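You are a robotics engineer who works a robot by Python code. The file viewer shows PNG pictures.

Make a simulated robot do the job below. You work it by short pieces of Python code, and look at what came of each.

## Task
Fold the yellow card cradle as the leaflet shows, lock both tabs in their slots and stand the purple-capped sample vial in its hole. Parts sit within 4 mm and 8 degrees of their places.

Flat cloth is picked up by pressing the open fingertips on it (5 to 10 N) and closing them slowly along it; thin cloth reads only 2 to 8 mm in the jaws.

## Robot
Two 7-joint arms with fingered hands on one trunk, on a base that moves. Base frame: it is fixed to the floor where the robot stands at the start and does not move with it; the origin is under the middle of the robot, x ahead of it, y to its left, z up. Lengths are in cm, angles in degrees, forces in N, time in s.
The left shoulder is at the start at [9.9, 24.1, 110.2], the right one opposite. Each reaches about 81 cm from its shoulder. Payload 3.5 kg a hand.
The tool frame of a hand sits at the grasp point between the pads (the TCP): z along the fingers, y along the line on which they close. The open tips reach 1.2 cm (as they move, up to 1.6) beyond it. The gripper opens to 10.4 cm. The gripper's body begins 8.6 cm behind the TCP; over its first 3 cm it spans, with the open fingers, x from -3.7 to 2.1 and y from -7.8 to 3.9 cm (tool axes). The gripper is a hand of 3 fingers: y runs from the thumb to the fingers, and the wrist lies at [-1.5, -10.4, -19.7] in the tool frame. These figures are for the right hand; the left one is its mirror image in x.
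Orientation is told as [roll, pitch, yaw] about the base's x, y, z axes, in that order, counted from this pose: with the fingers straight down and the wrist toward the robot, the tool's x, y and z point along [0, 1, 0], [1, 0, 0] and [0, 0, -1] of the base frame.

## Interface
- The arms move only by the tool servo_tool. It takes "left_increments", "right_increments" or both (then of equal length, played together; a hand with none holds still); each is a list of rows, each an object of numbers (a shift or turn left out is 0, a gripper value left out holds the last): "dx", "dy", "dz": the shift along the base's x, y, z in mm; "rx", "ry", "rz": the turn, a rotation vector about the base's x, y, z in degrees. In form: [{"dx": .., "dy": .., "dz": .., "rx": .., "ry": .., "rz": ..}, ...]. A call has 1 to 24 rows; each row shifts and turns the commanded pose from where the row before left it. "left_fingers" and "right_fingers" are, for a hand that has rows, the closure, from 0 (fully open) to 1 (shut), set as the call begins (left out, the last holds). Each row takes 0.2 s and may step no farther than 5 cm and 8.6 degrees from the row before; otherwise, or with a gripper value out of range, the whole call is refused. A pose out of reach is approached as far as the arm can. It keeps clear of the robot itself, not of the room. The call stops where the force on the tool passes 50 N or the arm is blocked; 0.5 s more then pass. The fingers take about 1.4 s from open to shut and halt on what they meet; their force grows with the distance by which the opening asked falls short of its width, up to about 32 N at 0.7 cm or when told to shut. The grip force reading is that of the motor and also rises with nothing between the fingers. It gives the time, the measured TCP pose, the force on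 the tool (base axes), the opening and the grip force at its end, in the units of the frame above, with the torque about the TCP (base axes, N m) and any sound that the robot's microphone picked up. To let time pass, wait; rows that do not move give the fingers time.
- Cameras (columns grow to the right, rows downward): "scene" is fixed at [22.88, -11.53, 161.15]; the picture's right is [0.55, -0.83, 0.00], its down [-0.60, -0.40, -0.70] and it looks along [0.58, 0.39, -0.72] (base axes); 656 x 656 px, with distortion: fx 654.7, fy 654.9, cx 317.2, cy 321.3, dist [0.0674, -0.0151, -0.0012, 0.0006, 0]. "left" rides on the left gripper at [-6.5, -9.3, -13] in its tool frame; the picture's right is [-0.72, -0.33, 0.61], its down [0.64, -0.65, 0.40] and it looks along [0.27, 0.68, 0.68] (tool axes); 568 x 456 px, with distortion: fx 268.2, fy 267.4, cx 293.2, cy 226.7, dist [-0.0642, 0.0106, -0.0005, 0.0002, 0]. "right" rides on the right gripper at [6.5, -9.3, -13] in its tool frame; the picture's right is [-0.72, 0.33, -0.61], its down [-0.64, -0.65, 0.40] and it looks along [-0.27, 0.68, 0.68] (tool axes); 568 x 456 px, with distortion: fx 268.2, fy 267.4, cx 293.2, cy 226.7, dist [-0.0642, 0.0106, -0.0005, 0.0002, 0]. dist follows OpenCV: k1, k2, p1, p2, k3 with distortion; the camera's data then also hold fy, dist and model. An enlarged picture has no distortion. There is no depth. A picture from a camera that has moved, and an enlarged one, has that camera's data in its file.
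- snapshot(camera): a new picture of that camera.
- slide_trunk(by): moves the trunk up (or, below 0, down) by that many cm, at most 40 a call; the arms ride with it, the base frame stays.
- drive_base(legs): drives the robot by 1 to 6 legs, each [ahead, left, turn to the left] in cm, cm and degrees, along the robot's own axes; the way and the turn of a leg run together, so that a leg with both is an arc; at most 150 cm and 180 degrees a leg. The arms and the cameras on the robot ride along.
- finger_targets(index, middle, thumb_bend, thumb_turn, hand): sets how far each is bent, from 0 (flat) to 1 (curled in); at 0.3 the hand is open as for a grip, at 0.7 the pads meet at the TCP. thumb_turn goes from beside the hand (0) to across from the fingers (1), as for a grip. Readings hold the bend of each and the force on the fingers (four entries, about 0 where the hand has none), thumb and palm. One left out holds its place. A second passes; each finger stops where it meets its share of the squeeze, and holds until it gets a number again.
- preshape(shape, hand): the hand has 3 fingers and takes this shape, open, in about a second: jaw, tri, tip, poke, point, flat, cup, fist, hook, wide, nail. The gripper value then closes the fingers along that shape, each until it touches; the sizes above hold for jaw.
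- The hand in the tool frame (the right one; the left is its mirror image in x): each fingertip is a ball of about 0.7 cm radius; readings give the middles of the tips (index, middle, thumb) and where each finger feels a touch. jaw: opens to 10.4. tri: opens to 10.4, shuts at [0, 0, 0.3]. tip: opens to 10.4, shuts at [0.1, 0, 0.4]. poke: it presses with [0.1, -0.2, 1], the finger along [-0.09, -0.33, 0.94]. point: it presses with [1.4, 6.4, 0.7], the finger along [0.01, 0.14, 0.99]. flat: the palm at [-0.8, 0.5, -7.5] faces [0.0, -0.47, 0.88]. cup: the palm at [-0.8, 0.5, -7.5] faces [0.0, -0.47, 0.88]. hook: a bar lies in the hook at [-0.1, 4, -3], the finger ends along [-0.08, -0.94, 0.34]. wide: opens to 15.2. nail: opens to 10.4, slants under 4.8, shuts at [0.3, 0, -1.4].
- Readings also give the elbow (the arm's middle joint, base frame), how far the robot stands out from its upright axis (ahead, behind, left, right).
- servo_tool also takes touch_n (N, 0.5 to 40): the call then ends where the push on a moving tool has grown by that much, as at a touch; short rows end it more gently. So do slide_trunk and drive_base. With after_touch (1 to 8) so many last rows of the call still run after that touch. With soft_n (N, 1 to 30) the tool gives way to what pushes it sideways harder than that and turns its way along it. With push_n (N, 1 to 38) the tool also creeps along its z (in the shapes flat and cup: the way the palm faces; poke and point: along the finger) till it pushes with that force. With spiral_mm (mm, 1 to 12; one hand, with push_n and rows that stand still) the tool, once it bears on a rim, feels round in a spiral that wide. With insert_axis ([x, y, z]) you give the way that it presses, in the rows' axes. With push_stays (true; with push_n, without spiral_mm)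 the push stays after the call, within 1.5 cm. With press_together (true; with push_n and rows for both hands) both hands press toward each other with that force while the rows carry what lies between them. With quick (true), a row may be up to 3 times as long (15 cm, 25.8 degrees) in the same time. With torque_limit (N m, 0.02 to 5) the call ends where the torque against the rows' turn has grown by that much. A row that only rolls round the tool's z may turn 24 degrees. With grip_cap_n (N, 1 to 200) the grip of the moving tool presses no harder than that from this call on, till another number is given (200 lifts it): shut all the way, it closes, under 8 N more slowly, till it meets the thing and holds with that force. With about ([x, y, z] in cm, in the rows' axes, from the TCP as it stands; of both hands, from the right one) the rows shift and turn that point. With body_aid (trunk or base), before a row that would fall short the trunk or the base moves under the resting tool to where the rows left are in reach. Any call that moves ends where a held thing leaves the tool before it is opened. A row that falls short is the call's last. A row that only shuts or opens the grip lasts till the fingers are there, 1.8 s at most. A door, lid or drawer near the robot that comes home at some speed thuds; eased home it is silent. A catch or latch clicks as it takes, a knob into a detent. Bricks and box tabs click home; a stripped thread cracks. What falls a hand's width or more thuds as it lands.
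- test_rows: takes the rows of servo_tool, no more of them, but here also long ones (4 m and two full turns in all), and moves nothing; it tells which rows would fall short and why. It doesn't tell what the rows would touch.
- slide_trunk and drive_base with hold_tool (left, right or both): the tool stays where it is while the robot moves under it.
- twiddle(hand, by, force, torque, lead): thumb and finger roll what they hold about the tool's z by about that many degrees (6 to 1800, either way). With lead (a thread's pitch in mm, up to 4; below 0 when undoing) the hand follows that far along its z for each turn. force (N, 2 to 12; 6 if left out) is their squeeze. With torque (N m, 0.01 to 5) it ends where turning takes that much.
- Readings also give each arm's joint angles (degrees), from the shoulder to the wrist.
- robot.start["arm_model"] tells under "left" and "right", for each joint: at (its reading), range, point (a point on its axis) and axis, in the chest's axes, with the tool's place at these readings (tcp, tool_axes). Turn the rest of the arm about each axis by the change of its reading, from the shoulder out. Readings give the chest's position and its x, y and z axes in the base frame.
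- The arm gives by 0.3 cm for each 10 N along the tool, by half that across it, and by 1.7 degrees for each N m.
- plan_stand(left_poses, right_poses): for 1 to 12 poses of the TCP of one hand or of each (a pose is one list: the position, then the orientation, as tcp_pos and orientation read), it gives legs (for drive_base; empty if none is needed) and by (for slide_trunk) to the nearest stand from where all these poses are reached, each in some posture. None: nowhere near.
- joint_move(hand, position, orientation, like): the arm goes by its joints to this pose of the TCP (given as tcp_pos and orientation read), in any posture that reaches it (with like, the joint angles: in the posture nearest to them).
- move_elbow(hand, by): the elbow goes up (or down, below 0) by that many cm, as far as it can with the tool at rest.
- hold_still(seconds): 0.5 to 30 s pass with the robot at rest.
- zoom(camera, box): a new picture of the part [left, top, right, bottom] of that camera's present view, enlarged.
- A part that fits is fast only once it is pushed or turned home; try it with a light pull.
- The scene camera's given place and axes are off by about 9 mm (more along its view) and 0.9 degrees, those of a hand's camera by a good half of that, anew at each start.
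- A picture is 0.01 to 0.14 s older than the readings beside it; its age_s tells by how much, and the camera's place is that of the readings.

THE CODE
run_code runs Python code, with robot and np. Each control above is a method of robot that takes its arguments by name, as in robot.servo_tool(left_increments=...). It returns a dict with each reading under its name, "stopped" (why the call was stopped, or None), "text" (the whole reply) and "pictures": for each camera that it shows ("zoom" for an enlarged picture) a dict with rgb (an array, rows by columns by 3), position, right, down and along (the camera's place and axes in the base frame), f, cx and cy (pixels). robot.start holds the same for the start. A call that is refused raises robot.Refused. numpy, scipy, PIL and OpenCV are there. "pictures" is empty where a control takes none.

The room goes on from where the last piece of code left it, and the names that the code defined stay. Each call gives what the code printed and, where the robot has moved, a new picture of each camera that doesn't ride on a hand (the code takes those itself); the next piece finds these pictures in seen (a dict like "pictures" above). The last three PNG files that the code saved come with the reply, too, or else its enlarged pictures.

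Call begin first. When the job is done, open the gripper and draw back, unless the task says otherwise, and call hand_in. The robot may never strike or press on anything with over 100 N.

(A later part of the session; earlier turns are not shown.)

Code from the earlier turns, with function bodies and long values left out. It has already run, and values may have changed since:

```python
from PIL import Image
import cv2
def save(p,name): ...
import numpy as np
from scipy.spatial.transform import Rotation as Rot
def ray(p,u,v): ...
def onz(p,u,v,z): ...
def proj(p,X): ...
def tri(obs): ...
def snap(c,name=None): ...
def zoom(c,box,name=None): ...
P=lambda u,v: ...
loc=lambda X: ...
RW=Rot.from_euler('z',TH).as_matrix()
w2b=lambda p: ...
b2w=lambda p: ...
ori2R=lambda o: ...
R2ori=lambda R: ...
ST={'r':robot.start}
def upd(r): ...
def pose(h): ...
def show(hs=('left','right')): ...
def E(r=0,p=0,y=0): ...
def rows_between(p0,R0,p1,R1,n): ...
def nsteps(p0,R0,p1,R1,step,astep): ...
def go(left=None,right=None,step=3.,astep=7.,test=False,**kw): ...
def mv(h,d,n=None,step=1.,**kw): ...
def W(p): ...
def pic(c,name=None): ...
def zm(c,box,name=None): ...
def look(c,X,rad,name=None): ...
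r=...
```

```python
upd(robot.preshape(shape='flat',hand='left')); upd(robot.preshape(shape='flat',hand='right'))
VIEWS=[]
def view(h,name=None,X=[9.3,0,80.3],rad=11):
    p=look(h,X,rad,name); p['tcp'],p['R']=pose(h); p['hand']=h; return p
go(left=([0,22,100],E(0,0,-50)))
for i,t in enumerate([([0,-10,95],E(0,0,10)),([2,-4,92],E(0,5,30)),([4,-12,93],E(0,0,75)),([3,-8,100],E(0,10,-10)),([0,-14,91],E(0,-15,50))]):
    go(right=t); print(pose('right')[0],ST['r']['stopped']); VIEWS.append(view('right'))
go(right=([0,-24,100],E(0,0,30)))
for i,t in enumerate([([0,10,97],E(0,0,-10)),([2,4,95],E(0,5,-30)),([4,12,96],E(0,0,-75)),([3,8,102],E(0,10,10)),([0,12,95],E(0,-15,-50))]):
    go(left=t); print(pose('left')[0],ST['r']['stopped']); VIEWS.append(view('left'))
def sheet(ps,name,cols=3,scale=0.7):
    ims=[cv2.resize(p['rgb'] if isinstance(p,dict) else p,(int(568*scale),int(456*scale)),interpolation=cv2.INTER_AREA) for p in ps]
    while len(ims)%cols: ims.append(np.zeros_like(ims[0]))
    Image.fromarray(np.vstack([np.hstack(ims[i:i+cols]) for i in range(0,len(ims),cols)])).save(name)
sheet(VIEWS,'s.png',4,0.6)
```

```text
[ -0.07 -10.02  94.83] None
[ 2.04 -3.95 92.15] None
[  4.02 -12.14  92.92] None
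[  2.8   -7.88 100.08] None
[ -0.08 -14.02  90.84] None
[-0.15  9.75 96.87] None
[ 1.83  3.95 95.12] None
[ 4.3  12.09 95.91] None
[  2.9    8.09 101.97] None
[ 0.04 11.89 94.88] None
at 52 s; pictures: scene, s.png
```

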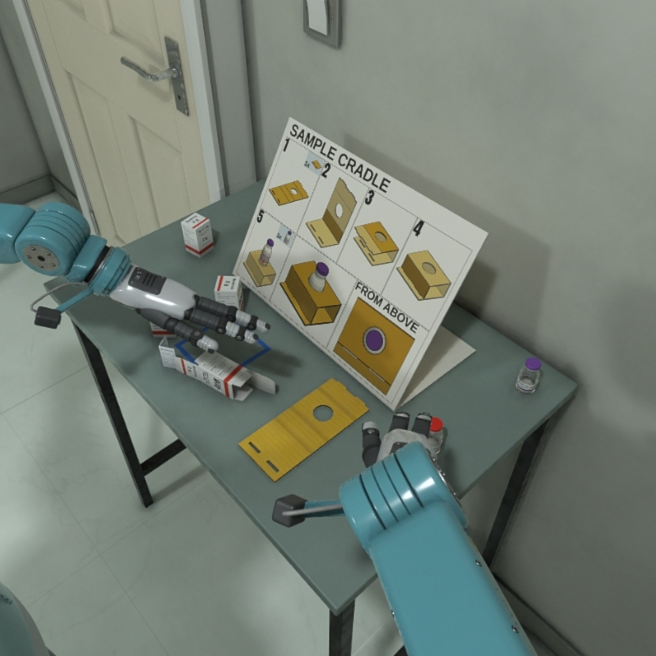

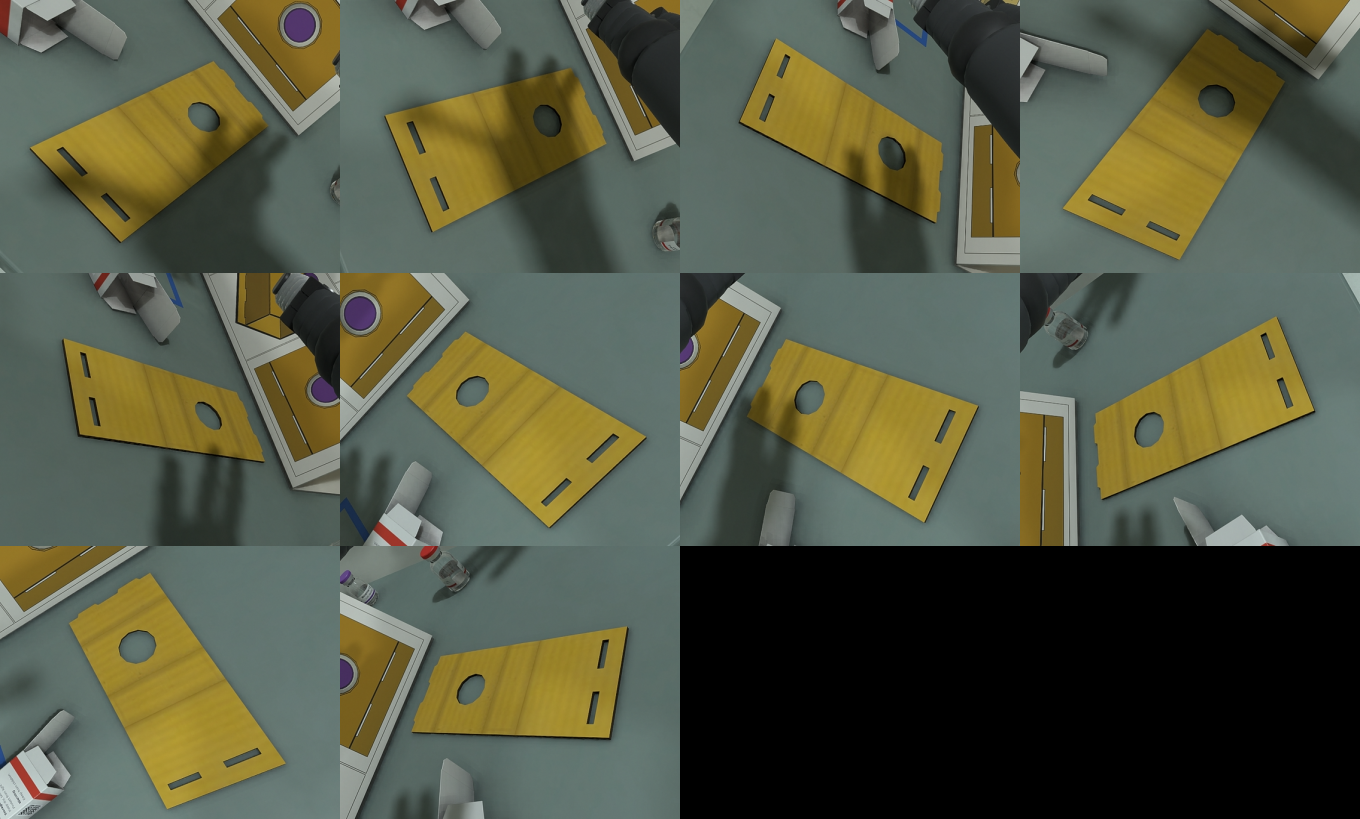

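```python
from scipy.optimize import least_squares
def ymask(p):
    im=p['rgb'].astype(np.float32); s=cv2.GaussianBlur(im,(0,0),0.8)
    return ((s[...,0]-s[...,2])>0.42*s[...,0])&(s[...,0]>38)&(s[...,1]>0.55*s[...,0])
def contours(p,X=[5,0,80.3]):
    im=cv2.GaussianBlur(p['rgb'].astype(np.float32),(0,0),0.6); yb=im[...,0]-im[...,2]
    m=ymask(p).astype(np.uint8); n,lab=cv2.connectedComponents(m); u,v=proj(p,X)[0].round().astype(int)
    m=(lab==lab[v,u]).astype(np.uint8)
    mx=cv2.dilate(yb,np.ones((7,7))); mn=cv2.erode(yb,np.ones((7,7)))
    core=cv2.erode(m,np.ones((5,5)))>0; near=cv2.dilate(m,np.ones((5,5)))>0
    f=np.where(core,1,np.where(near,(yb-mn)/(mx-mn+1e-3),0)).astype(np.float32)
    F=cv2.resize(f,None,fx=4,fy=4,interpolation=cv2.INTER_LINEAR)>0.5
    cs,_=cv2.findContours(F.astype(np.uint8),cv2.RETR_LIST,cv2.CHAIN_APPROX_NONE)
    return [(c[::12,0]+0.5)/4-0.5 for c in cs if len(c)>150]
def corr(p,x):
    q=dict(p); R=p['R']; dR=R@Rot.from_rotvec(np.radians(x[3:6])).as_matrix()@R.T
    q['position']=p['position']+R@x[:3]
    for k in('right','down','along'): q[k]=dR@p[k]
    return q
def unp(p,uv,z):
    w=np.outer((uv[:,0]-p['cx'])/p['f'],p['right'])+np.outer((uv[:,1]-p['cy'])/p['f'],p['down'])+p['along']
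    return p['position']+w*((z-p['position'][2])/w[:,2])[:,None]
def sdbox(P,c,h):
    d=np.abs(P-c)-h; return np.linalg.norm(np.maximum(d,0),axis=1)+np.minimum(d.max(1),0)
def cardres(P,m):
    L,Wd,hu,hr,su,sv,sw,sl,tl=m
    Pa=np.stack([P[:,0],np.abs(P[:,1])],1)
    o=np.minimum(sdbox(P,[L/2,0],[L/2,Wd/2]),sdbox(Pa,[L,sv],[tl,1.0]))
    D=np.stack([o,np.linalg.norm(P-[hu,0],axis=1)-hr,sdbox(Pa,[su,sv],[sw/2,sl/2])],1)
    return D[np.arange(len(P)),np.abs(D).argmin(1)]
for p in VIEWS: p['pts']=np.vstack(contours(p))
def fitcard(p,z=80.3,x0=[0,0,0],m=[18.6,8.3,12.85,1.55,1.37,2.1,0.42,2.4,0.28]):
    P=unp(p,p['pts'],z)[:,:2]
    def f(x):
        c,s=np.cos(x[2]),np.sin(x[2]); return cardres((P-x[:2])@np.array([[c,-s],[s,c]]),m)
    r=least_squares(f,x0,loss='soft_l1',f_scale=0.1); return r.x,np.sqrt(np.mean(r.fun**2))
for p in VIEWS: print(p['hand'],fitcard(p))
def res(x):
    out=[]; c,s=np.cos(x[2]),np.sin(x[2])
    for p in VIEWS:
        q=corr(p,x[4:10] if p['hand']=='left' else x[10:16])
        P=(unp(q,p['pts'],x[3])[:,:2]-x[:2])@np.array([[c,-s],[s,c]])
        out.append(cardres(P,x[16:]))
    return np.concatenate(out+[x[4:16]*0.15])
x0=np.array([0,0,0,80.3]+[0]*12+[18.6,8.3,12.85,1.55,1.37,2.1,0.42,2.4,0.28])
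sol=least_squares(res,x0,loss='soft_l1',f_scale=0.08); x=sol.x
print(x[:4],np.degrees(x[2]),x[4:10],x[10:16],x[16:],np.sqrt(np.mean(sol.fun**2)))
for p in VIEWS: print(p['hand'],fitcard(corr(p,x[4:10] if p['hand']=='left' else x[10:16]),x[3],x[:3],x[16:]))
```

```text
right (array([ 0.2 ,  0.51, -0.02]), np.float64(0.13207363749245293))
right (array([ 0.44,  0.32, -0.02]), np.float64(0.14085010667208508))
right (array([ 0.66,  0.73, -0.02]), np.float64(0.13623837372236872))
right (array([ 0.13,  0.53, -0.02]), np.float64(0.11596269916452795))
right (array([ 0.57,  0.5 , -0.02]), np.float64(0.11166384035223345))
left (array([ 0.07,  0.46, -0.02]), np.float64(0.23326116286727544))
left (array([ 0.14,  0.7 , -0.02]), np.float64(0.2692403621996238))
left (array([ 0.2 ,  0.42, -0.02]), np.float64(0.2978018417283964))
left (array([ 0.16,  0.52, -0.02]), np.float64(0.2426791401317672))
left (array([-0.03,  0.75, -0.02]), np.float64(0.21047049277093055))
[ 0.22  0.68 -0.02 79.72] -0.9617308985298543 [ 0.17  0.92  1.74  0.48 -0.09 -0.23] [ 0.38  0.52  1.41  0.08 -0.27 -0.18] [18.37  8.26 12.73  1.52  1.36  2.07  0.47  2.35  0.29] 0.04641573977745526
right (array([ 0.19,  0.68, -0.02]), np.float64(0.012592148573450361))
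right (array([ 0.22,  0.67, -0.02]), np.float64(0.016165913903657163))
right (array([ 0.2 ,  0.63, -0.01]), np.float64(0.01702353112130957))
right (array([ 0.23,  0.73, -0.02]), np.float64(0.012429833982714654))
right (array([ 0.33,  0.68, -0.02]), np.float64(0.02781845985306469))
left (array([ 0.21,  0.74, -0.02]), np.float64(0.028759857399347173))
left (array([ 0.17,  0.68, -0.02]), np.float64(0.01870964390386372))
left (array([ 0.25,  0.64, -0.02]), np.float64(0.030920096278924863))
left (array([ 0.25,  0.72, -0.02]), np.float64(0.0399363306230281))
left (array([ 0.17,  0.68, -0.01]), np.float64(0.04848705807559887))
at 52 s; pictures: none, as the robot has not moved
```

```python
go(left=([-4,18,95],E(0,-15,-55)))
upd(robot.preshape(shape='jaw',hand='right'))
go(right=([9,0.6,92],E(0,0,0))); go(right=([9,0.6,83.0],E(0,0,0))); show(['right'])
r=mv('right',[0,0,-2.4],n=24,touch_n=2.5); print(r['text']); show(['right'])
look('left',[9,0,81],10,'z1.png');
```

```text
right p [ 9.08  0.5  83.14] ori [-0.1   0.1   0.03] F [ 0.13 -0.48 -1.  ] w 9.97 ff [0.0, 0.0, 0.0, 0.0, 0.0, 0.0] q [78.6, -2.0, -103.9, 64.9, 39.2, -63.5, 86.6]
   tips [array([14.79,  1.06, 82.84]), array([14.95, -0.57, 82.75]), array([ 2.99,  0.57, 83.04])]
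clock: 62.7
left_tcp_pos: [61.05, 42.32, 95.16]
left_orientation: [0.2, -15.1, -69.1]
left_force: [0.4, 0.2, -0.2]
left_moment: [-0.01, -0.02, -0.02]
left_width: 0.0
left_grip_force: 0.0
left_shape: flat
left_bend: [0.0, 0.0, 0.32, 0.0]
left_finger forces: [0.0, 0.1, 0.1, 0.1, 0.0, 0.1]
left_fingertips: [[-1.24, 9.72, -2.45], [1.12, 10.58, -1.88], [-4.08, 5.74, -4.74]]
left_joint angles: [49.0, 76.4, -60.2, 122.2, 87.6, -30.8, -19.2]
left_elbow: [40.17, 79.43, 116.51]
right_tcp_pos: [69.48, 22.13, 81.32]
right_orientation: [-0.1, -0.2, -14.6]
right_force: [0.1, -0.6, 1.0]
right_moment: [-0.02, -0.06, 0.0]
right_width: 9.94
right_grip_force: 0.0
right_shape: jaw
right_bend: [0.31, 0.3, 0.15, 0.97]
right_finger forces: [0.0, 1.3, 0.1, 0.1, 0.0, 0.0]
right_fingertips: [[0.56, 5.71, 0.29], [-1.07, 5.87, 0.38], [0.07, -6.09, 0.11]]
right_touch: [-, [-0.83, 6.17, 1.08], -]
right_joint angles: [70.2, -1.9, -93.7, 61.9, 29.6, -65.1, 80.5]
right_elbow: [40.36, 3.66, 109.08]
right joints allow a turn about the tool's z of: [30.0, -50.0]
trunk travel left (down, up): [-32.1, 43.3]
robot x, y, heading: [13.6, 32.09, -14.9]
stands out: [63.6, 24.0, 59.7, 29.5]
chest position: [17.77, 30.69, 122.61]
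chest axes: [[0.9603, -0.2557, -0.1111], [0.2573, 0.9663, 0.0], [0.1074, -0.0286, 0.9938]]
stopped in row 21 (right hand): the force on the tool changed by as much as was asked; the commanded pose now lies on the row's line, as far along as the tool got
STOPPED: stopped in row 21 (right hand): the force on the tool changed by as much as was asked; the commanded pose now lies on the row's line, as far along as the tool got
right p [ 9.14  0.56 81.32] ori [-0.1  -0.2   0.03] F [ 0.25 -0.56  1.  ] w 9.94 ff [0.0, 1.3, 0.1, 0.1, 0.0, 0.0] q [70.2, -1.9, -93.7, 61.9, 29.6, -65.1, 80.5]
   tips [array([14.85,  1.12, 81.05]), array([15.01, -0.51, 80.96]), array([ 3.05,  0.62, 81.19])]
at 63 s; pictures: scene, z1.png
```

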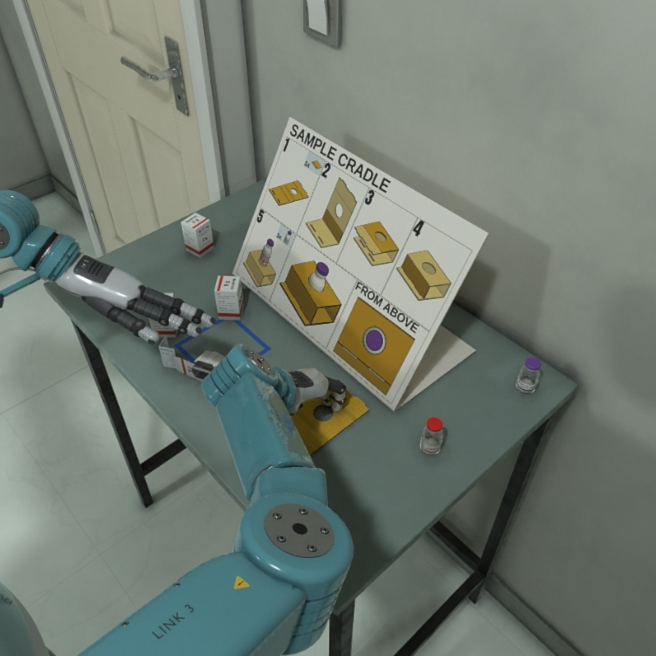

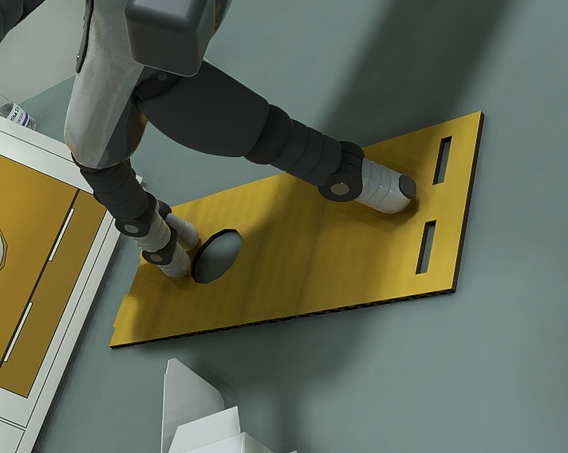

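```python
ZT=80.25
def res2(x): return np.concatenate([res(x),[(x[3]-ZT)*100]])
sol=least_squares(res2,x,loss='linear'); x=sol.x
print(x[:4],np.degrees(x[2]),x[4:10],x[10:16],x[16:],np.sqrt(np.mean(sol.fun**2)))
CAL={'left':x[4:10].copy(),'right':x[10:16].copy()}; CM=x[16:].copy()
def cal(p,c):
    q=W(p)
    if c in CAL:
        q['tcp'],q['R']=pose(c); q['hand']=c; q=corr(q,CAL[c])
    return q
def pic(c,name=None): return cal(snap(c,name),c)
def zm(c,box,name=None): return cal(zoom(c,[float(b) for b in box],name),c)
r=mv('right',[0,0,0],n=5,push_n=5); show(['right'])
r=mv('right',[-3,-4.5,0],n=16,push_n=5); show(['right'])
r=mv('right',[0,0,3],n=4); show(['right'])
p=look('left',[6,-4,80],11,'z1.png'); 
```

```text
[ 0.25  0.72 -0.02 80.25] -1.0513625184842432 [ 0.24  0.78  1.09  0.32 -0.13 -0.17] [ 0.36  0.41  0.69  0.02 -0.16 -0.11] [18.5   8.33 12.82  1.53  1.36  2.09  0.47  2.39  0.3 ] 0.06621407203420564
right p [ 9.14  0.49 81.31] ori [-0.1  -0.8  -0.07] F [-0.9  -0.13  5.  ] w 9.95 ff [0.0, 5.1, 0.0, 0.0, 0.0, 0.1] q [70.0, -2.0, -93.9, 61.9, 28.9, -64.9, 80.9]
   tips [array([14.86,  1.04, 81.1 ]), array([15.02, -0.59, 81.01]), array([ 3.06,  0.56, 81.11])]
right p [ 6.07 -3.83 81.36] ori [ 0.2  -0.8   0.13] F [-0.11  1.62  5.2 ] w 9.96 ff [0.1, 5.1, 0.1, 0.1, 0.0, 0.0] q [68.7, 9.2, -94.2, 79.6, 25.3, -70.2, 85.2]
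   tips [array([11.79, -3.26, 81.15]), array([11.93, -4.98, 81.08]), array([-0.01, -3.77, 81.17])]
right p [ 6.04 -4.01 84.18] ori [-0.1  -0.2   0.03] F [ 1.01  1.3  -0.1 ] w 9.95 ff [0.1, 0.0, 0.0, 0.1, 0.1, 0.0] q [70.8, 10.5, -92.1, 83.4, 28.1, -73.8, 83.6]
   tips [array([11.75, -3.45, 83.91]), array([11.85, -5.09, 83.85]), array([-0.05, -3.95, 84.05])]
at 69 s; pictures: scene, z1.png
```

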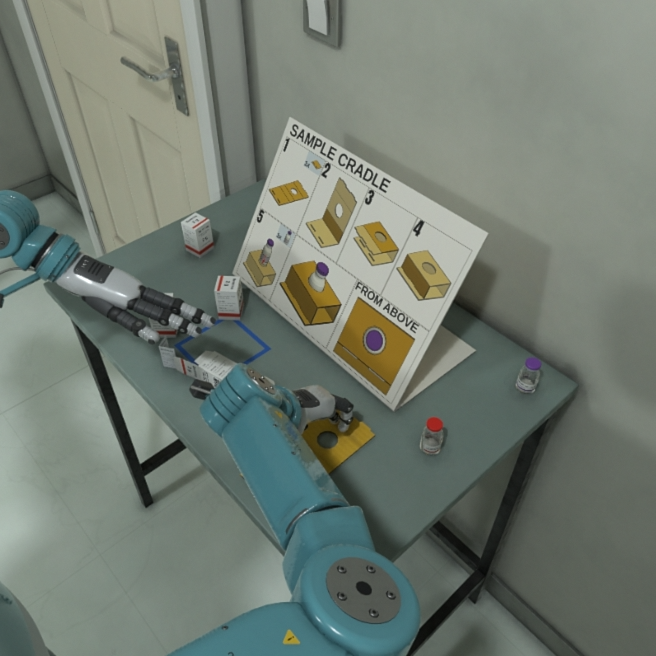

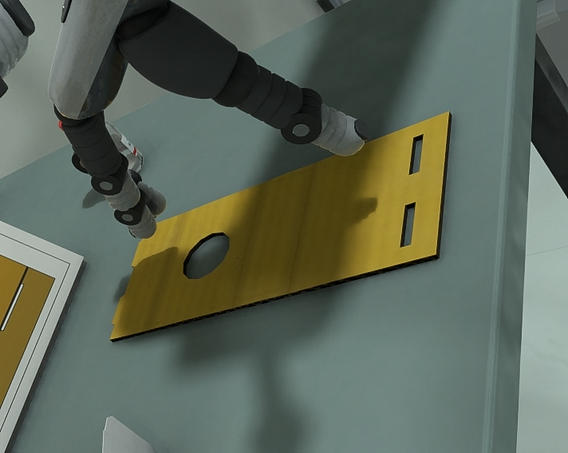

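```python
def corr(p,x):
    q=dict(p); R=p['R']; dR=R@Rot.from_rotvec(np.radians(x[3:6])).as_matrix()@R.T
    q['position']=p['position']+R@x[:3]
    for k in('right','down','along'): q[k]=dR@p[k]
    return q
go(right=([3,-12,93],E(0,0,20)))
for h in('left','right'):
    p=look(h,[6,-4,80],11,f'z_{h}.png'); p['pts']=np.vstack(contours(p,[2,-3,80.25])); f=fitcard(p,ZT,[-3,-3,0],CM); print(h,f,np.degrees(f[0][2]))
```

```text
left (array([-2.51, -3.52,  0.  ]), np.float64(0.018609213596495224)) 0.27525827802624
right (array([-2.56, -3.37,  0.  ]), np.float64(0.01472757454883857)) 0.11194409338270662
at 70 s; pictures: scene, z_left.png, z_right.png
```

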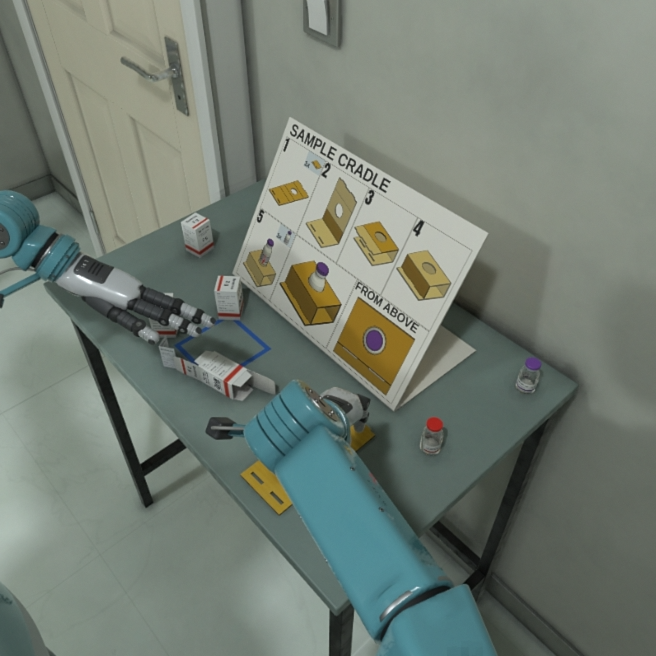

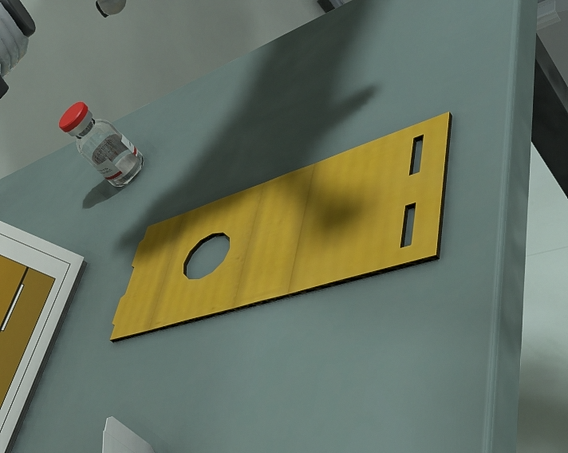

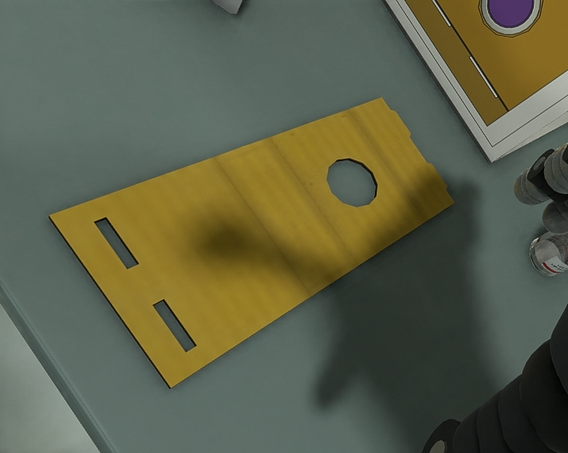

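```python
U0,V0=-2.54,-3.44
def tips(h):
    p,R=pose(h); return [p+R@np.array(t) for t in ST['r'][h+'_fingertips']]
def at(h,i,X,R):  # TCP pose that puts fingertip i at X
    return (np.array(X,float)-R@np.array(ST['r'][h+'_fingertips'][i]),R)
upd(robot.preshape(shape='nail',hand='right'))
mv('right',[0,0,0],n=4,right_fingers=0.66)
go(right=([10.28,-6.28,90],E(0,0,90)))
for _ in range(2): upd(robot.finger_targets(hand='left',index=0.05,middle=0.0,thumb_bend=0.0,thumb_turn=0.0))
print(ST['r']['left_bend'],ST['r']['left_fingertips'])
RL=E(0,-5,-62)
t=at('left',1,[2.6,-0.8,86],RL); print(t[0],go(left=t,test=True))
go(left=t); show()
pic('left','l.png');pic('right','r.png');
```

```text
[0.05, 0.0, 0.12, 0.01] [[-1.1, 9.12, -1.94], [1.12, 10.58, -1.88], [-10.83, -4.24, -8.73]]
[-3.26  7.84 83.21] every row is in reach
left fingertips at the last pose, as now bent (base frame): [[60.3, 23.4, 85.9], [62.8, 22.4, 86.0], [47.6, 34.6, 91.5]]
left p [-3.33  7.88 83.26] ori [ -0.2   -5.   -62.17] F [-0.58  0.26 -0.2 ] w 16.7 ff [0.0, 0.0, 0.1, 0.0, 0.0, 0.0] q [48.5, 48.4, -68.7, 107.3, 63.4, -42.0, -10.3]
   tips [array([-0.13, -0.51, 85.99]), array([ 2.51, -0.77, 86.05]), array([-15.3 ,   7.71,  91.85])]
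right p [10.42 -6.43 90.01] ori [-0.2   0.   90.13] F [ 0.4  -0.72  0.2 ] w 3.47 ff [0.0, 0.0, 0.0, 0.0, 0.1, 0.1] q [79.5, 9.8, -81.1, 46.4, 106.8, -63.2, -64.2]
   tips [array([10.25, -4.03, 91.46]), array([11.37, -6.79, 94.63]), array([10.27, -9.08, 91.45])]
at 80 s; pictures: scene, l.png, r.png
```

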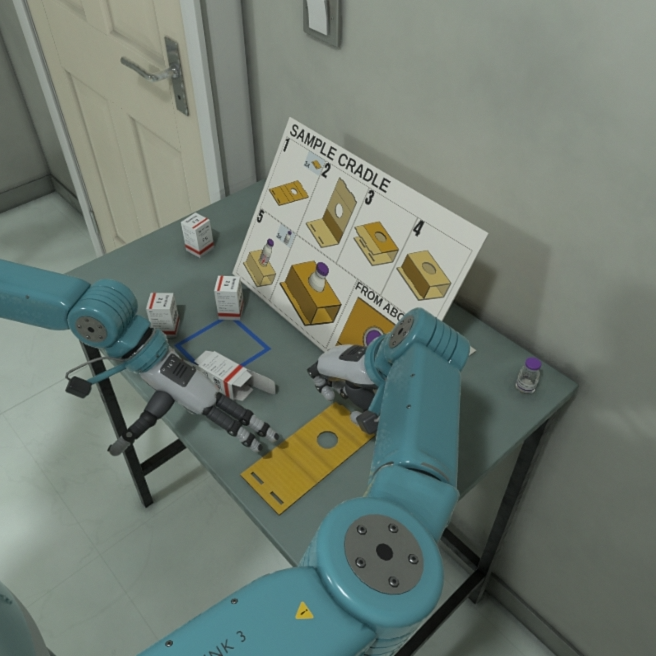

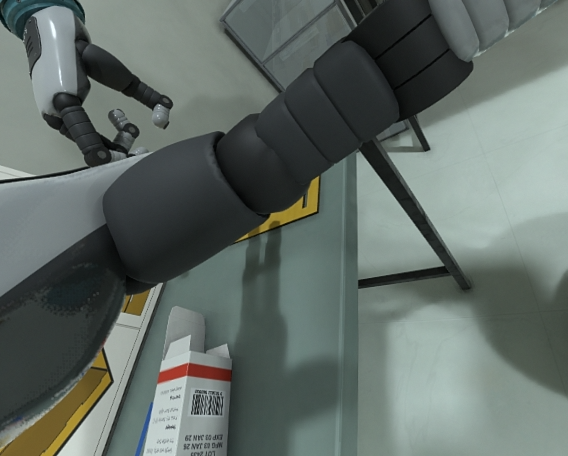

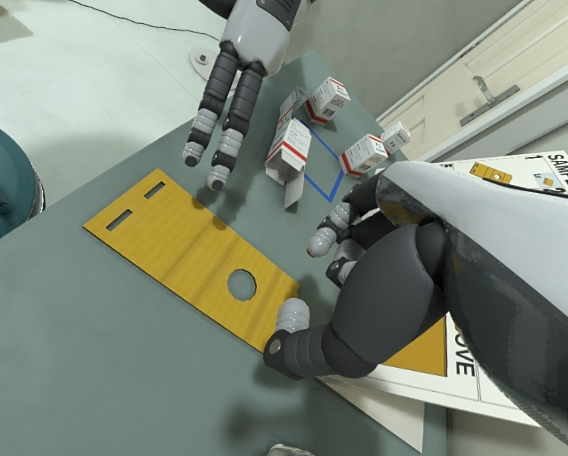

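```python
upd(robot.preshape(shape='flat',hand='left'))
upd(robot.finger_targets(hand='left',index=0.05,middle=0.0))
print(ST['r']['left_bend'],ST['r']['left_fingertips'])
RL=E(0,-2,-62)
go(left=at('left',1,[2.6,-0.7,83],RL)); show(['left'])
pic('left','l.png');look('right',[2,4,84],8,'r.png');
```

```text
[0.05, 0.0, 0.7, 0.0] [[-1.15, 9.05, -1.95], [1.12, 10.58, -1.88], [-4.02, 5.8, -4.64]]
left p [-3.37  8.   80.66] ori [  0.3   -2.1  -62.17] F [0.31 0.39 0.7 ] w 3.8 ff [0.0, 0.0, 0.0, 0.0, 0.0, 0.0] q [47.8, 45.8, -70.1, 103.8, 60.7, -42.7, -10.3]
   tips [array([-0.21, -0.48, 82.93]), array([ 2.52, -0.77, 82.93]), array([-4.32,  1.13, 85.49])]
at 82 s; pictures: scene, l.png, r.png
```

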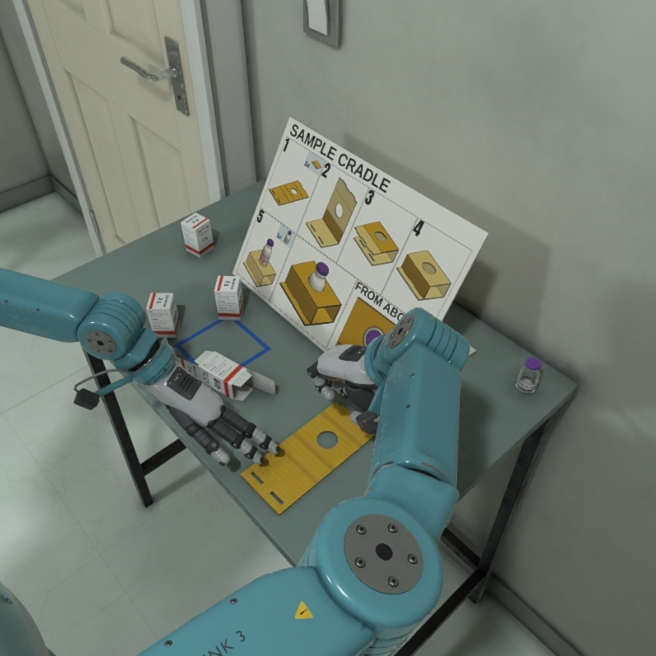

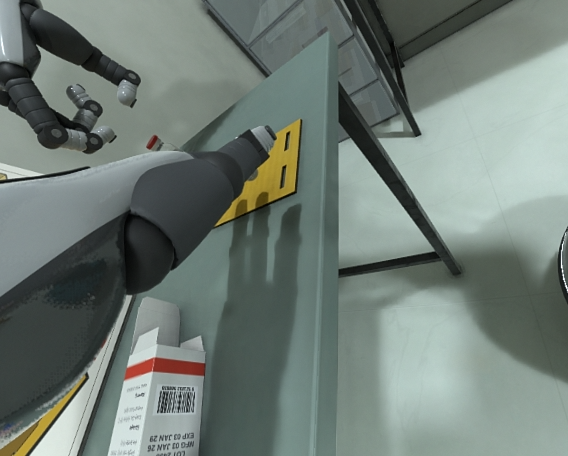

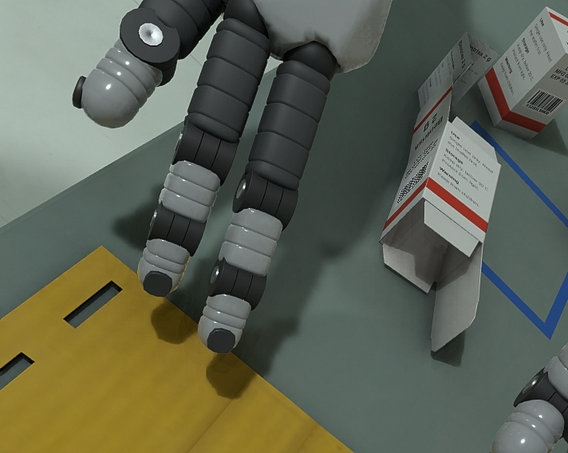

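```python
mv('left',[0,0,4],step=2)
upd(robot.finger_targets(hand='left',thumb_bend=0.0))
upd(robot.finger_targets(hand='left',thumb_turn=0.72))
print(ST['r']['left_bend'],ST['r']['left_fingertips'])
go(left=at('left',1,[2.6,-0.9,82],RL),step=2); show(['left'])
pic('left','l.png');
```

```text
[0.05, 0.0, 0.06, 0.57] [[-1.15, 9.05, -1.95], [1.12, 10.58, -1.88], [-6.44, -7.65, -2.72]]
left p [-3.55  7.9  79.92] ori [ -0.4   -1.8  -61.77] F [0.32 1.53 0.8 ] w 15.38 ff [0.0, 0.0, 0.1, 0.0, 0.1, 0.1] q [47.6, 45.3, -71.1, 102.3, 60.9, -41.8, -10.4]
   tips [array([-0.3 , -0.55, 82.16]), array([ 2.42, -0.83, 82.12]), array([-10.9 ,  12.34,  81.04])]
at 87 s; pictures: scene, l.png
```

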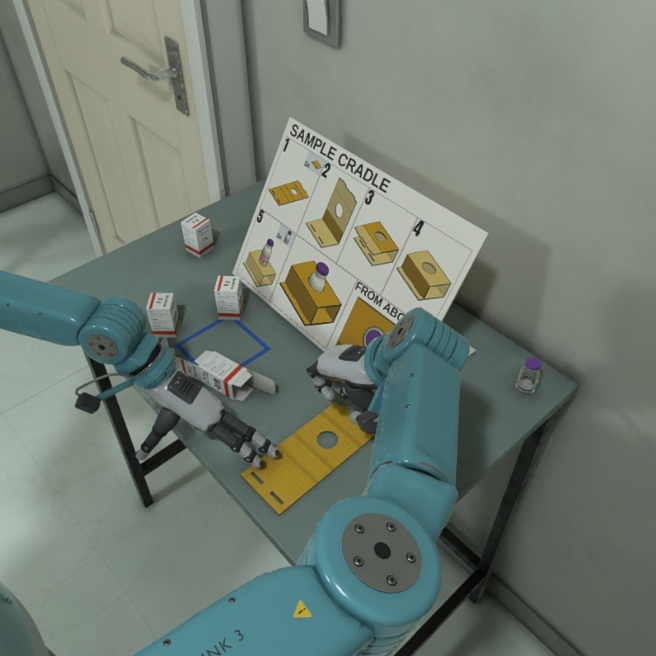

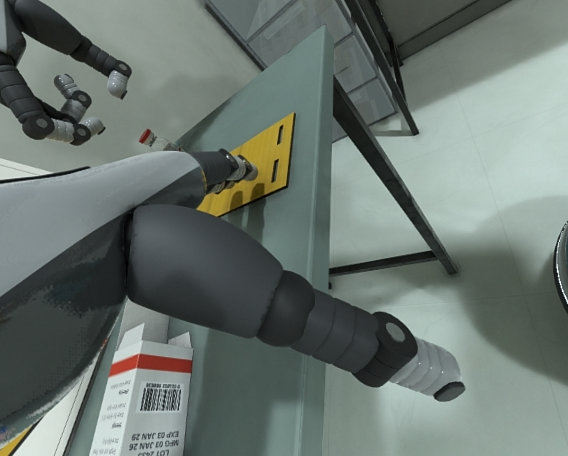

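```python
r=mv('left',[0,0,-1.8],n=18,touch_n=7); show(['left']); print(r.get('left_touch'))
go(right=([10.28,-6.2,81.2],E(0,0,90)),step=2); go(right=([10.28,-6.2,80.2],E(0,0,90)),step=1); show()
look('right',[10.3,-6.2,80.6],3.5,'r.png'); look('left',[10.3,-6.2,81],5,'l.png');
```

```text
left p [-3.32  7.7  78.33] ori [ -0.2   -2.7  -61.77] F [-0.96  1.3   4.5 ] w 16.2 ff [0.0, 5.3, 0.0, 0.1, 0.1, 0.0] q [46.2, 44.3, -71.5, 99.4, 61.3, -38.8, -13.0]
   tips [array([ 0.06, -1.13, 81.07]), array([ 2.56, -1.  , 80.84]), array([-10.86,  12.55,  79.42])]
[None, [1.12, 10.59, -1.54], None]
left p [-3.33  7.88 78.07] ori [ -0.3   -1.8  -61.87] F [-0.41 -0.    0.6 ] w 16.52 ff [0.0, 0.1, 0.0, 0.0, 0.1, 0.0] q [46.4, 43.9, -71.7, 99.0, 61.1, -39.5, -12.7]
   tips [array([ 0.33, -1.34, 81.09]), array([ 2.9 , -1.58, 81.38]), array([-10.85,  12.74,  79.29])]
right p [ 9.97 -6.25 80.91] ori [-0.2  -0.1  90.13] F [ 1.11  0.5  -0.8 ] w 3.47 ff [0.0, 0.1, 0.1, 0.1, 0.0, 0.0] q [72.1, -5.7, -75.5, 13.3, 107.5, -62.8, -87.1]
   tips [array([ 9.8 , -3.86, 82.36]), array([10.92, -6.63, 85.53]), array([ 9.82, -8.91, 82.34])]
at 93 s; pictures: scene, r.png, l.png
```

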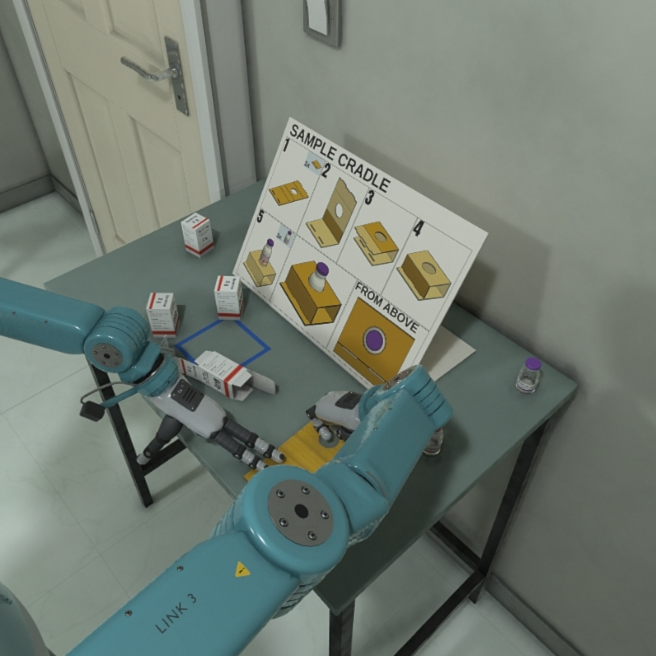

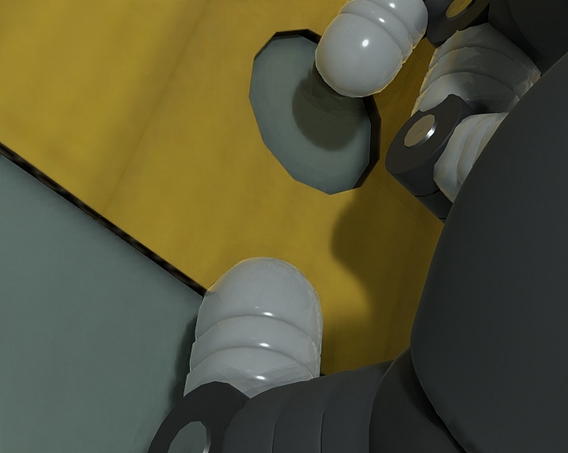

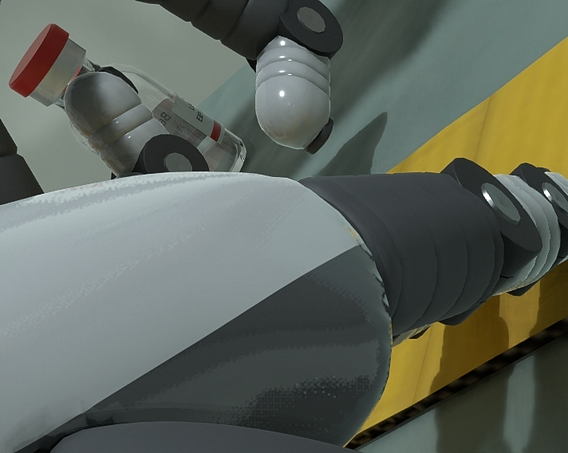

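```python
print(ST['r']['left_bend'],ST['r']['left_fingertips'],ST['r']['left_shape'])
go(left=(pose('left')[0]+[0,0,3],None),right=(pose('right')[0]+[0,0,4],None),step=1)
r=upd(robot.slide_trunk(by=-10,hold_tool='both')); print(r['text']); show()
```

```text
[0.0, 0.0, 0.02, 0.68] [[-1.14, 9.95, -2.7], [1.02, 11.38, -2.96], [-4.35, -7.78, -1.44]] fingers
clock: 97.0
left_tcp_pos: [59.28, 32.41, 81.13]
left_orientation: [-0.2, -1.7, -76.4]
left_force: [0.1, 0.6, 0.3]
left_moment: [0.0, -0.01, -0.01]
left_width: 16.0
left_grip_force: 0.1
left_shape: fingers
left_bend: [0.02, 0.0, 0.02, 0.68]
left_finger forces: [0.0, 0.0, 0.1, 0.0, 0.1, 0.0]
left_fingertips: [[-0.95, 9.25, -2.14], [1.04, 10.57, -1.87], [-4.35, -7.78, -1.44]]
left_joint angles: [58.4, 52.8, -64.4, 122.5, 62.9, -55.6, 1.7]
left_elbow: [50.01, 70.01, 99.73]
right_tcp_pos: [68.74, 15.41, 84.86]
right_orientation: [-0.2, 0.0, 75.5]
right_force: [0.2, 0.8, 0.1]
right_moment: [0.04, 0.02, 0.0]
right_width: 3.47
right_grip_force: 0.1
right_shape: nail
right_bend: [0.68, 0.93, 0.47, 1.0]
right_finger forces: [0.0, 0.0, 0.0, 0.0, 0.0, 0.0]
right_fingertips: [[0.16, 2.4, -1.45], [-0.96, -0.37, -4.62], [0.15, -2.65, -1.44]]
right_joint angles: [88.6, 18.4, -83.4, 66.6, 105.4, -61.4, -50.3]
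right_elbow: [42.96, -7.63, 106.39]
trunk travel left (down, up): [-22.1, 53.3]
robot x, y, heading: [13.6, 32.1, -14.9]
stands out: [63.8, 24.0, 53.5, 37.8]
chest position: [20.83, 29.83, 113.02]
chest axes: [[0.9474, -0.2523, -0.197], [0.2573, 0.9663, 0.0], [0.1904, -0.0507, 0.9804]]
left p [-3.33  7.93 81.13] ori [ -0.2   -1.7  -61.77] F [-0.05  0.61  0.3 ] w 16.0 ff [0.0, 0.0, 0.1, 0.0, 0.1, 0.0] q [58.4, 52.8, -64.4, 122.5, 62.9, -55.6, 1.7]
   tips [array([ 0.18, -0.61, 83.55]), array([ 2.56, -0.84, 83.31]), array([-10.86,  12.76,  82.35])]
right p [10.12 -6.13 84.86] ori [-0.2   0.   90.13] F [-0.01  0.82  0.1 ] w 3.47 ff [0.0, 0.0, 0.0, 0.0, 0.0, 0.0] q [88.6, 18.4, -83.4, 66.6, 105.4, -61.4, -50.3]
   tips [array([ 9.95, -3.73, 86.31]), array([11.06, -6.5 , 89.48]), array([ 9.97, -8.78, 86.3 ])]
at 97 s; pictures: scene
```

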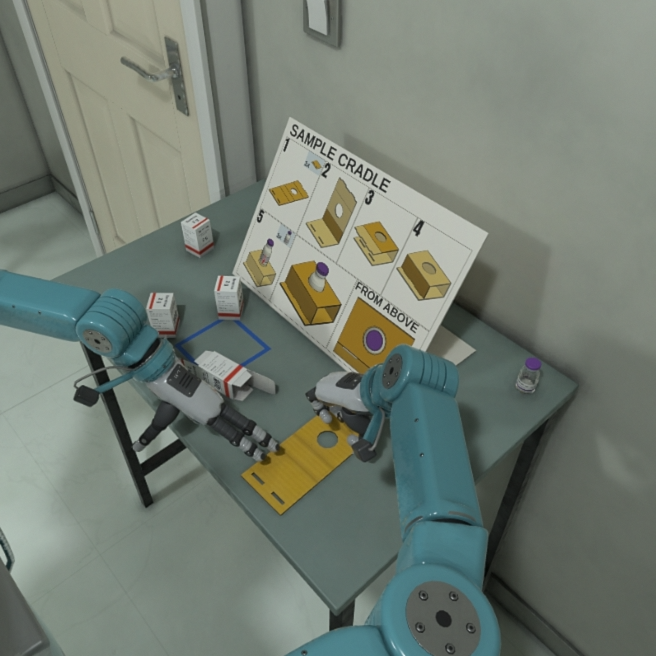

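```python
mv('left',[0,0,2],step=2)
upd(robot.preshape(shape='flat',hand='left')); upd(robot.hold_still(seconds=0.8)); print(ST['r']['left_bend'],ST['r']['left_fingertips'])
RL=E(-8,2,-62)
print([RL@np.array(t) for t in ST['r']['left_fingertips']])
RL=E(8,2,-62)
print([RL@np.array(t) for t in ST['r']['left_fingertips']])
```

```text
[0.0, 0.0, 0.32, 0.0] [[-1.09, 9.58, -2.47], [1.04, 10.57, -1.87], [-4.08, 5.69, -4.74]]
[array([ 3.89, -8.88,  2.26]), array([ 6.13, -8.77,  1.34]), array([-0.23, -6.77,  5.06])]
[array([ 3.28, -9.19,  1.96]), array([ 5.67, -9.03,  1.63]), array([-1.41, -7.35,  3.92])]
at 99 s; pictures: scene
```

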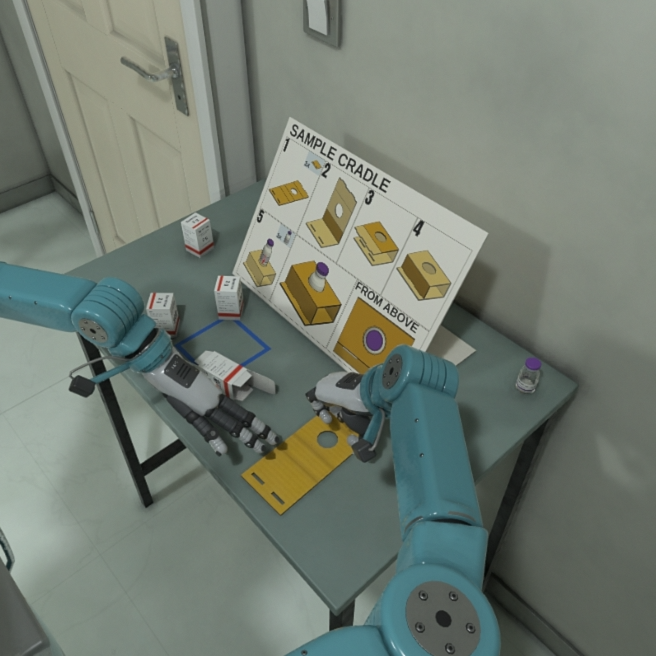

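```python
RL=E(12,2,-62)
go(left=at('left',1,[2.5,-0.7,83],RL),step=2); go(left=at('left',1,[2.5,-0.7,81.5],RL),step=1); show(['left'])
r=mv('left',[0,0,-1.0],n=10,touch_n=3); show(['left'])
r=mv('left',[0,0,0],n=8,push_n=7,push_stays=True,insert_axis=[0,0,-1]); show(['left']); print(r['text'][-400:])
for _ in range(2):
    r=upd(robot.hold_still(seconds=1.5)); show(['left']); print(r['left_fingertips'],r.get('left_touch'))
look('right',[2,0,82],6,'r.png');
```

```text
left p [-2.89  8.34 79.71] ori [ 11.8    2.1  -62.17] F [-0.42  0.41  0.2 ] w 0.0 ff [0.0, 0.0, 0.0, 0.0, 0.0, 0.0] q [57.6, 50.1, -67.7, 126.9, 45.0, -62.3, 7.1]
   tips [array([ 0.23, -0.93, 81.55]), array([ 2.64, -0.77, 81.36]), array([-4.56,  0.87, 83.3 ])]
STOPPED: stopped in row 10 (left hand): the force on the tool changed by as much as was asked; the commanded pose now lies on the row's line, as far along as the tool got
left p [-3.13  8.22 79.04] ori [ 12.     1.8  -61.87] F [ 0.32 -0.43  2.1 ] w 0.0 ff [0.7, 1.6, 0.0, 0.1, 0.0, 0.1] q [56.4, 49.9, -68.0, 126.7, 43.0, -61.4, 7.7]
   tips [array([-0.02, -1.18, 80.9 ]), array([ 2.58, -0.88, 80.81]), array([-4.78,  0.75, 82.65])]
left p [-3.02  8.15 78.74] ori [ 11.9    0.9  -61.87] F [0.05 1.77 6.4 ] w 0.0 ff [2.4, 3.7, 0.0, 0.1, 0.1, 0.1] q [55.6, 50.2, -67.9, 126.5, 42.3, -59.9, 7.6]
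   tips [array([ 0.23, -1.08, 80.78]), array([ 2.53, -0.87, 80.67]), array([-4.69,  0.74, 82.45])]
 [88.5, 18.3, -83.4, 66.5, 105.4, -61.4, -50.4]
right_elbow: [42.96, -7.63, 106.39]
left joints allow a turn about the tool's z of: [210.0, -120.0]
trunk travel left (down, up): [-22.3, 53.1]
robot x, y, heading: [13.6, 32.09, -14.9]
stands out: [63.8, 24.0, 52.5, 37.7]
chest position: [20.78, 29.84, 113.02]
chest axes: [[0.9475, -0.2523, -0.1965], [0.2573, 0.9663, 0.0], [0.1899, -0.0505, 0.9805]]
left p [-2.99  8.14 78.77] ori [ 12.     0.9  -61.77] F [ 0.49 -0.7   6.1 ] w 9.59 ff [2.4, 4.1, 0.1, 0.0, 0.0, 0.0] q [55.6, 50.1, -67.9, 126.5, 42.3, -60.0, 7.8]
   tips [array([ 0.07, -1.13, 80.6 ]), array([ 2.57, -0.87, 80.7 ]), array([-4.66,  0.72, 82.47])]
[[-1.24, 9.58, -2.29], [1.06, 10.54, -1.92], [-4.08, 5.69, -4.74]] [[-1.27, 9.63, -1.93], [1.03, 10.68, -1.5], None]
left p [-3.    8.15 78.74] ori [ 11.9    0.9  -61.77] F [0.53 0.35 6.3 ] w 9.59 ff [1.0, 4.9, 0.0, 0.0, 0.1, 0.0] q [55.6, 50.1, -67.9, 126.5, 42.3, -60.0, 7.7]
   tips [array([ 0.06, -1.18, 80.81]), array([ 2.56, -0.87, 80.67]), array([-4.66,  0.73, 82.45])]
[[-1.21, 9.63, -2.53], [1.06, 10.54, -1.92], [-4.08, 5.69, -4.74]] [[-1.31, 9.56, -2.04], [1.02, 10.61, -1.52], None]
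at 109 s; pictures: scene, r.png
```

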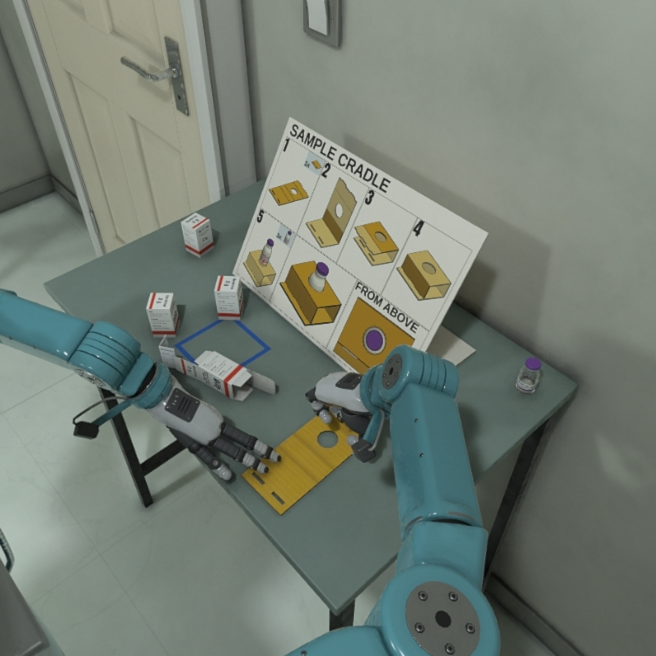

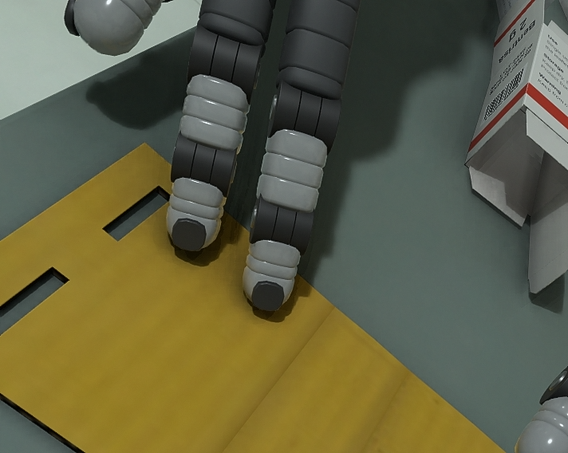

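```python
LB,LW,LT,LF,TAB=6.92,3.1,5.55,2.93,0.3
def cardmodel(a1=0,a2=0,a3=0,u0=None,v0=None,yaw=0):
    u0=U0 if u0 is None else u0; v0=V0 if v0 is None else v0
    hw=4.16; segs=[]; o=np.array([0,0,ZT-0.13]); ang=0; out=[]
    for k,(Lp,a) in enumerate([(LB,0),(LW,a1),(LT,a2),(LF,a3)]):
        ang+=np.radians(a); d=np.array([np.cos(ang),0,np.sin(ang)]); n=np.array([-np.sin(ang),0,np.cos(ang)]); ev=np.array([0,1,0])
        for sg in (1,-1):
            F=lambda pts:np.array([o+d*s+ev*t+n*0.13*sg for s,t in pts])
            if k<3: out.append(F([(0,hw),(Lp,hw),(Lp,-hw),(0,-hw),(0,hw)]))
            else: out.append(F([(0,hw),(Lp,hw),(Lp,3.2),(Lp+TAB,2.98),(Lp+TAB,1.2),(Lp,1),(Lp,-1),(Lp+TAB,-1.2),(Lp+TAB,-2.98),(Lp,-3.2),(Lp,-hw),(0,-hw),(0,hw)]))
            if k==0 and sg==1:
                for s in(1,-1): out.append(F([(1.14,s*.9),(1.58,s*.9),(1.58,s*3.29),(1.14,s*3.29),(1.14,s*.9)]))
            if k==2: out.append(F([(2.8+1.53*np.cos(t),1.53*np.sin(t)) for t in np.linspace(0,2*np.pi,25)]))
        o=o+d*Lp
    Rz=Rot.from_euler('z',yaw,degrees=True).as_matrix()
    return [q@Rz.T+[u0,v0,0] for q in out]
def overlay(p,name,*a,**k):
    im=p['rgb'].copy()
    for q in cardmodel(*a,**k): cv2.polylines(im,[(proj(p,q)*16).round().astype(np.int32)],False,(255,0,0),1,cv2.LINE_AA,4)
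    Image.fromarray(im).save(name); return im
go(right=([10.4,-6.15,80.6],E(0,0,90)),step=1); show(['right'])
p=look('right',[9,-4,80.6],5); overlay(p,'r.png')
```

```text
right p [10.39 -6.1  80.51] ori [-0.2   0.   90.13] F [-0.29  0.34  0.1 ] w 3.47 ff [0.0, 0.1, 0.0, 0.0, 0.0, 0.0] q [84.0, 16.1, -83.2, 61.4, 104.1, -59.4, -55.0]
   tips [array([10.22, -3.7 , 81.96]), array([11.33, -6.47, 85.13]), array([10.24, -8.75, 81.95])]
at 110 s; pictures: scene, r.png
```

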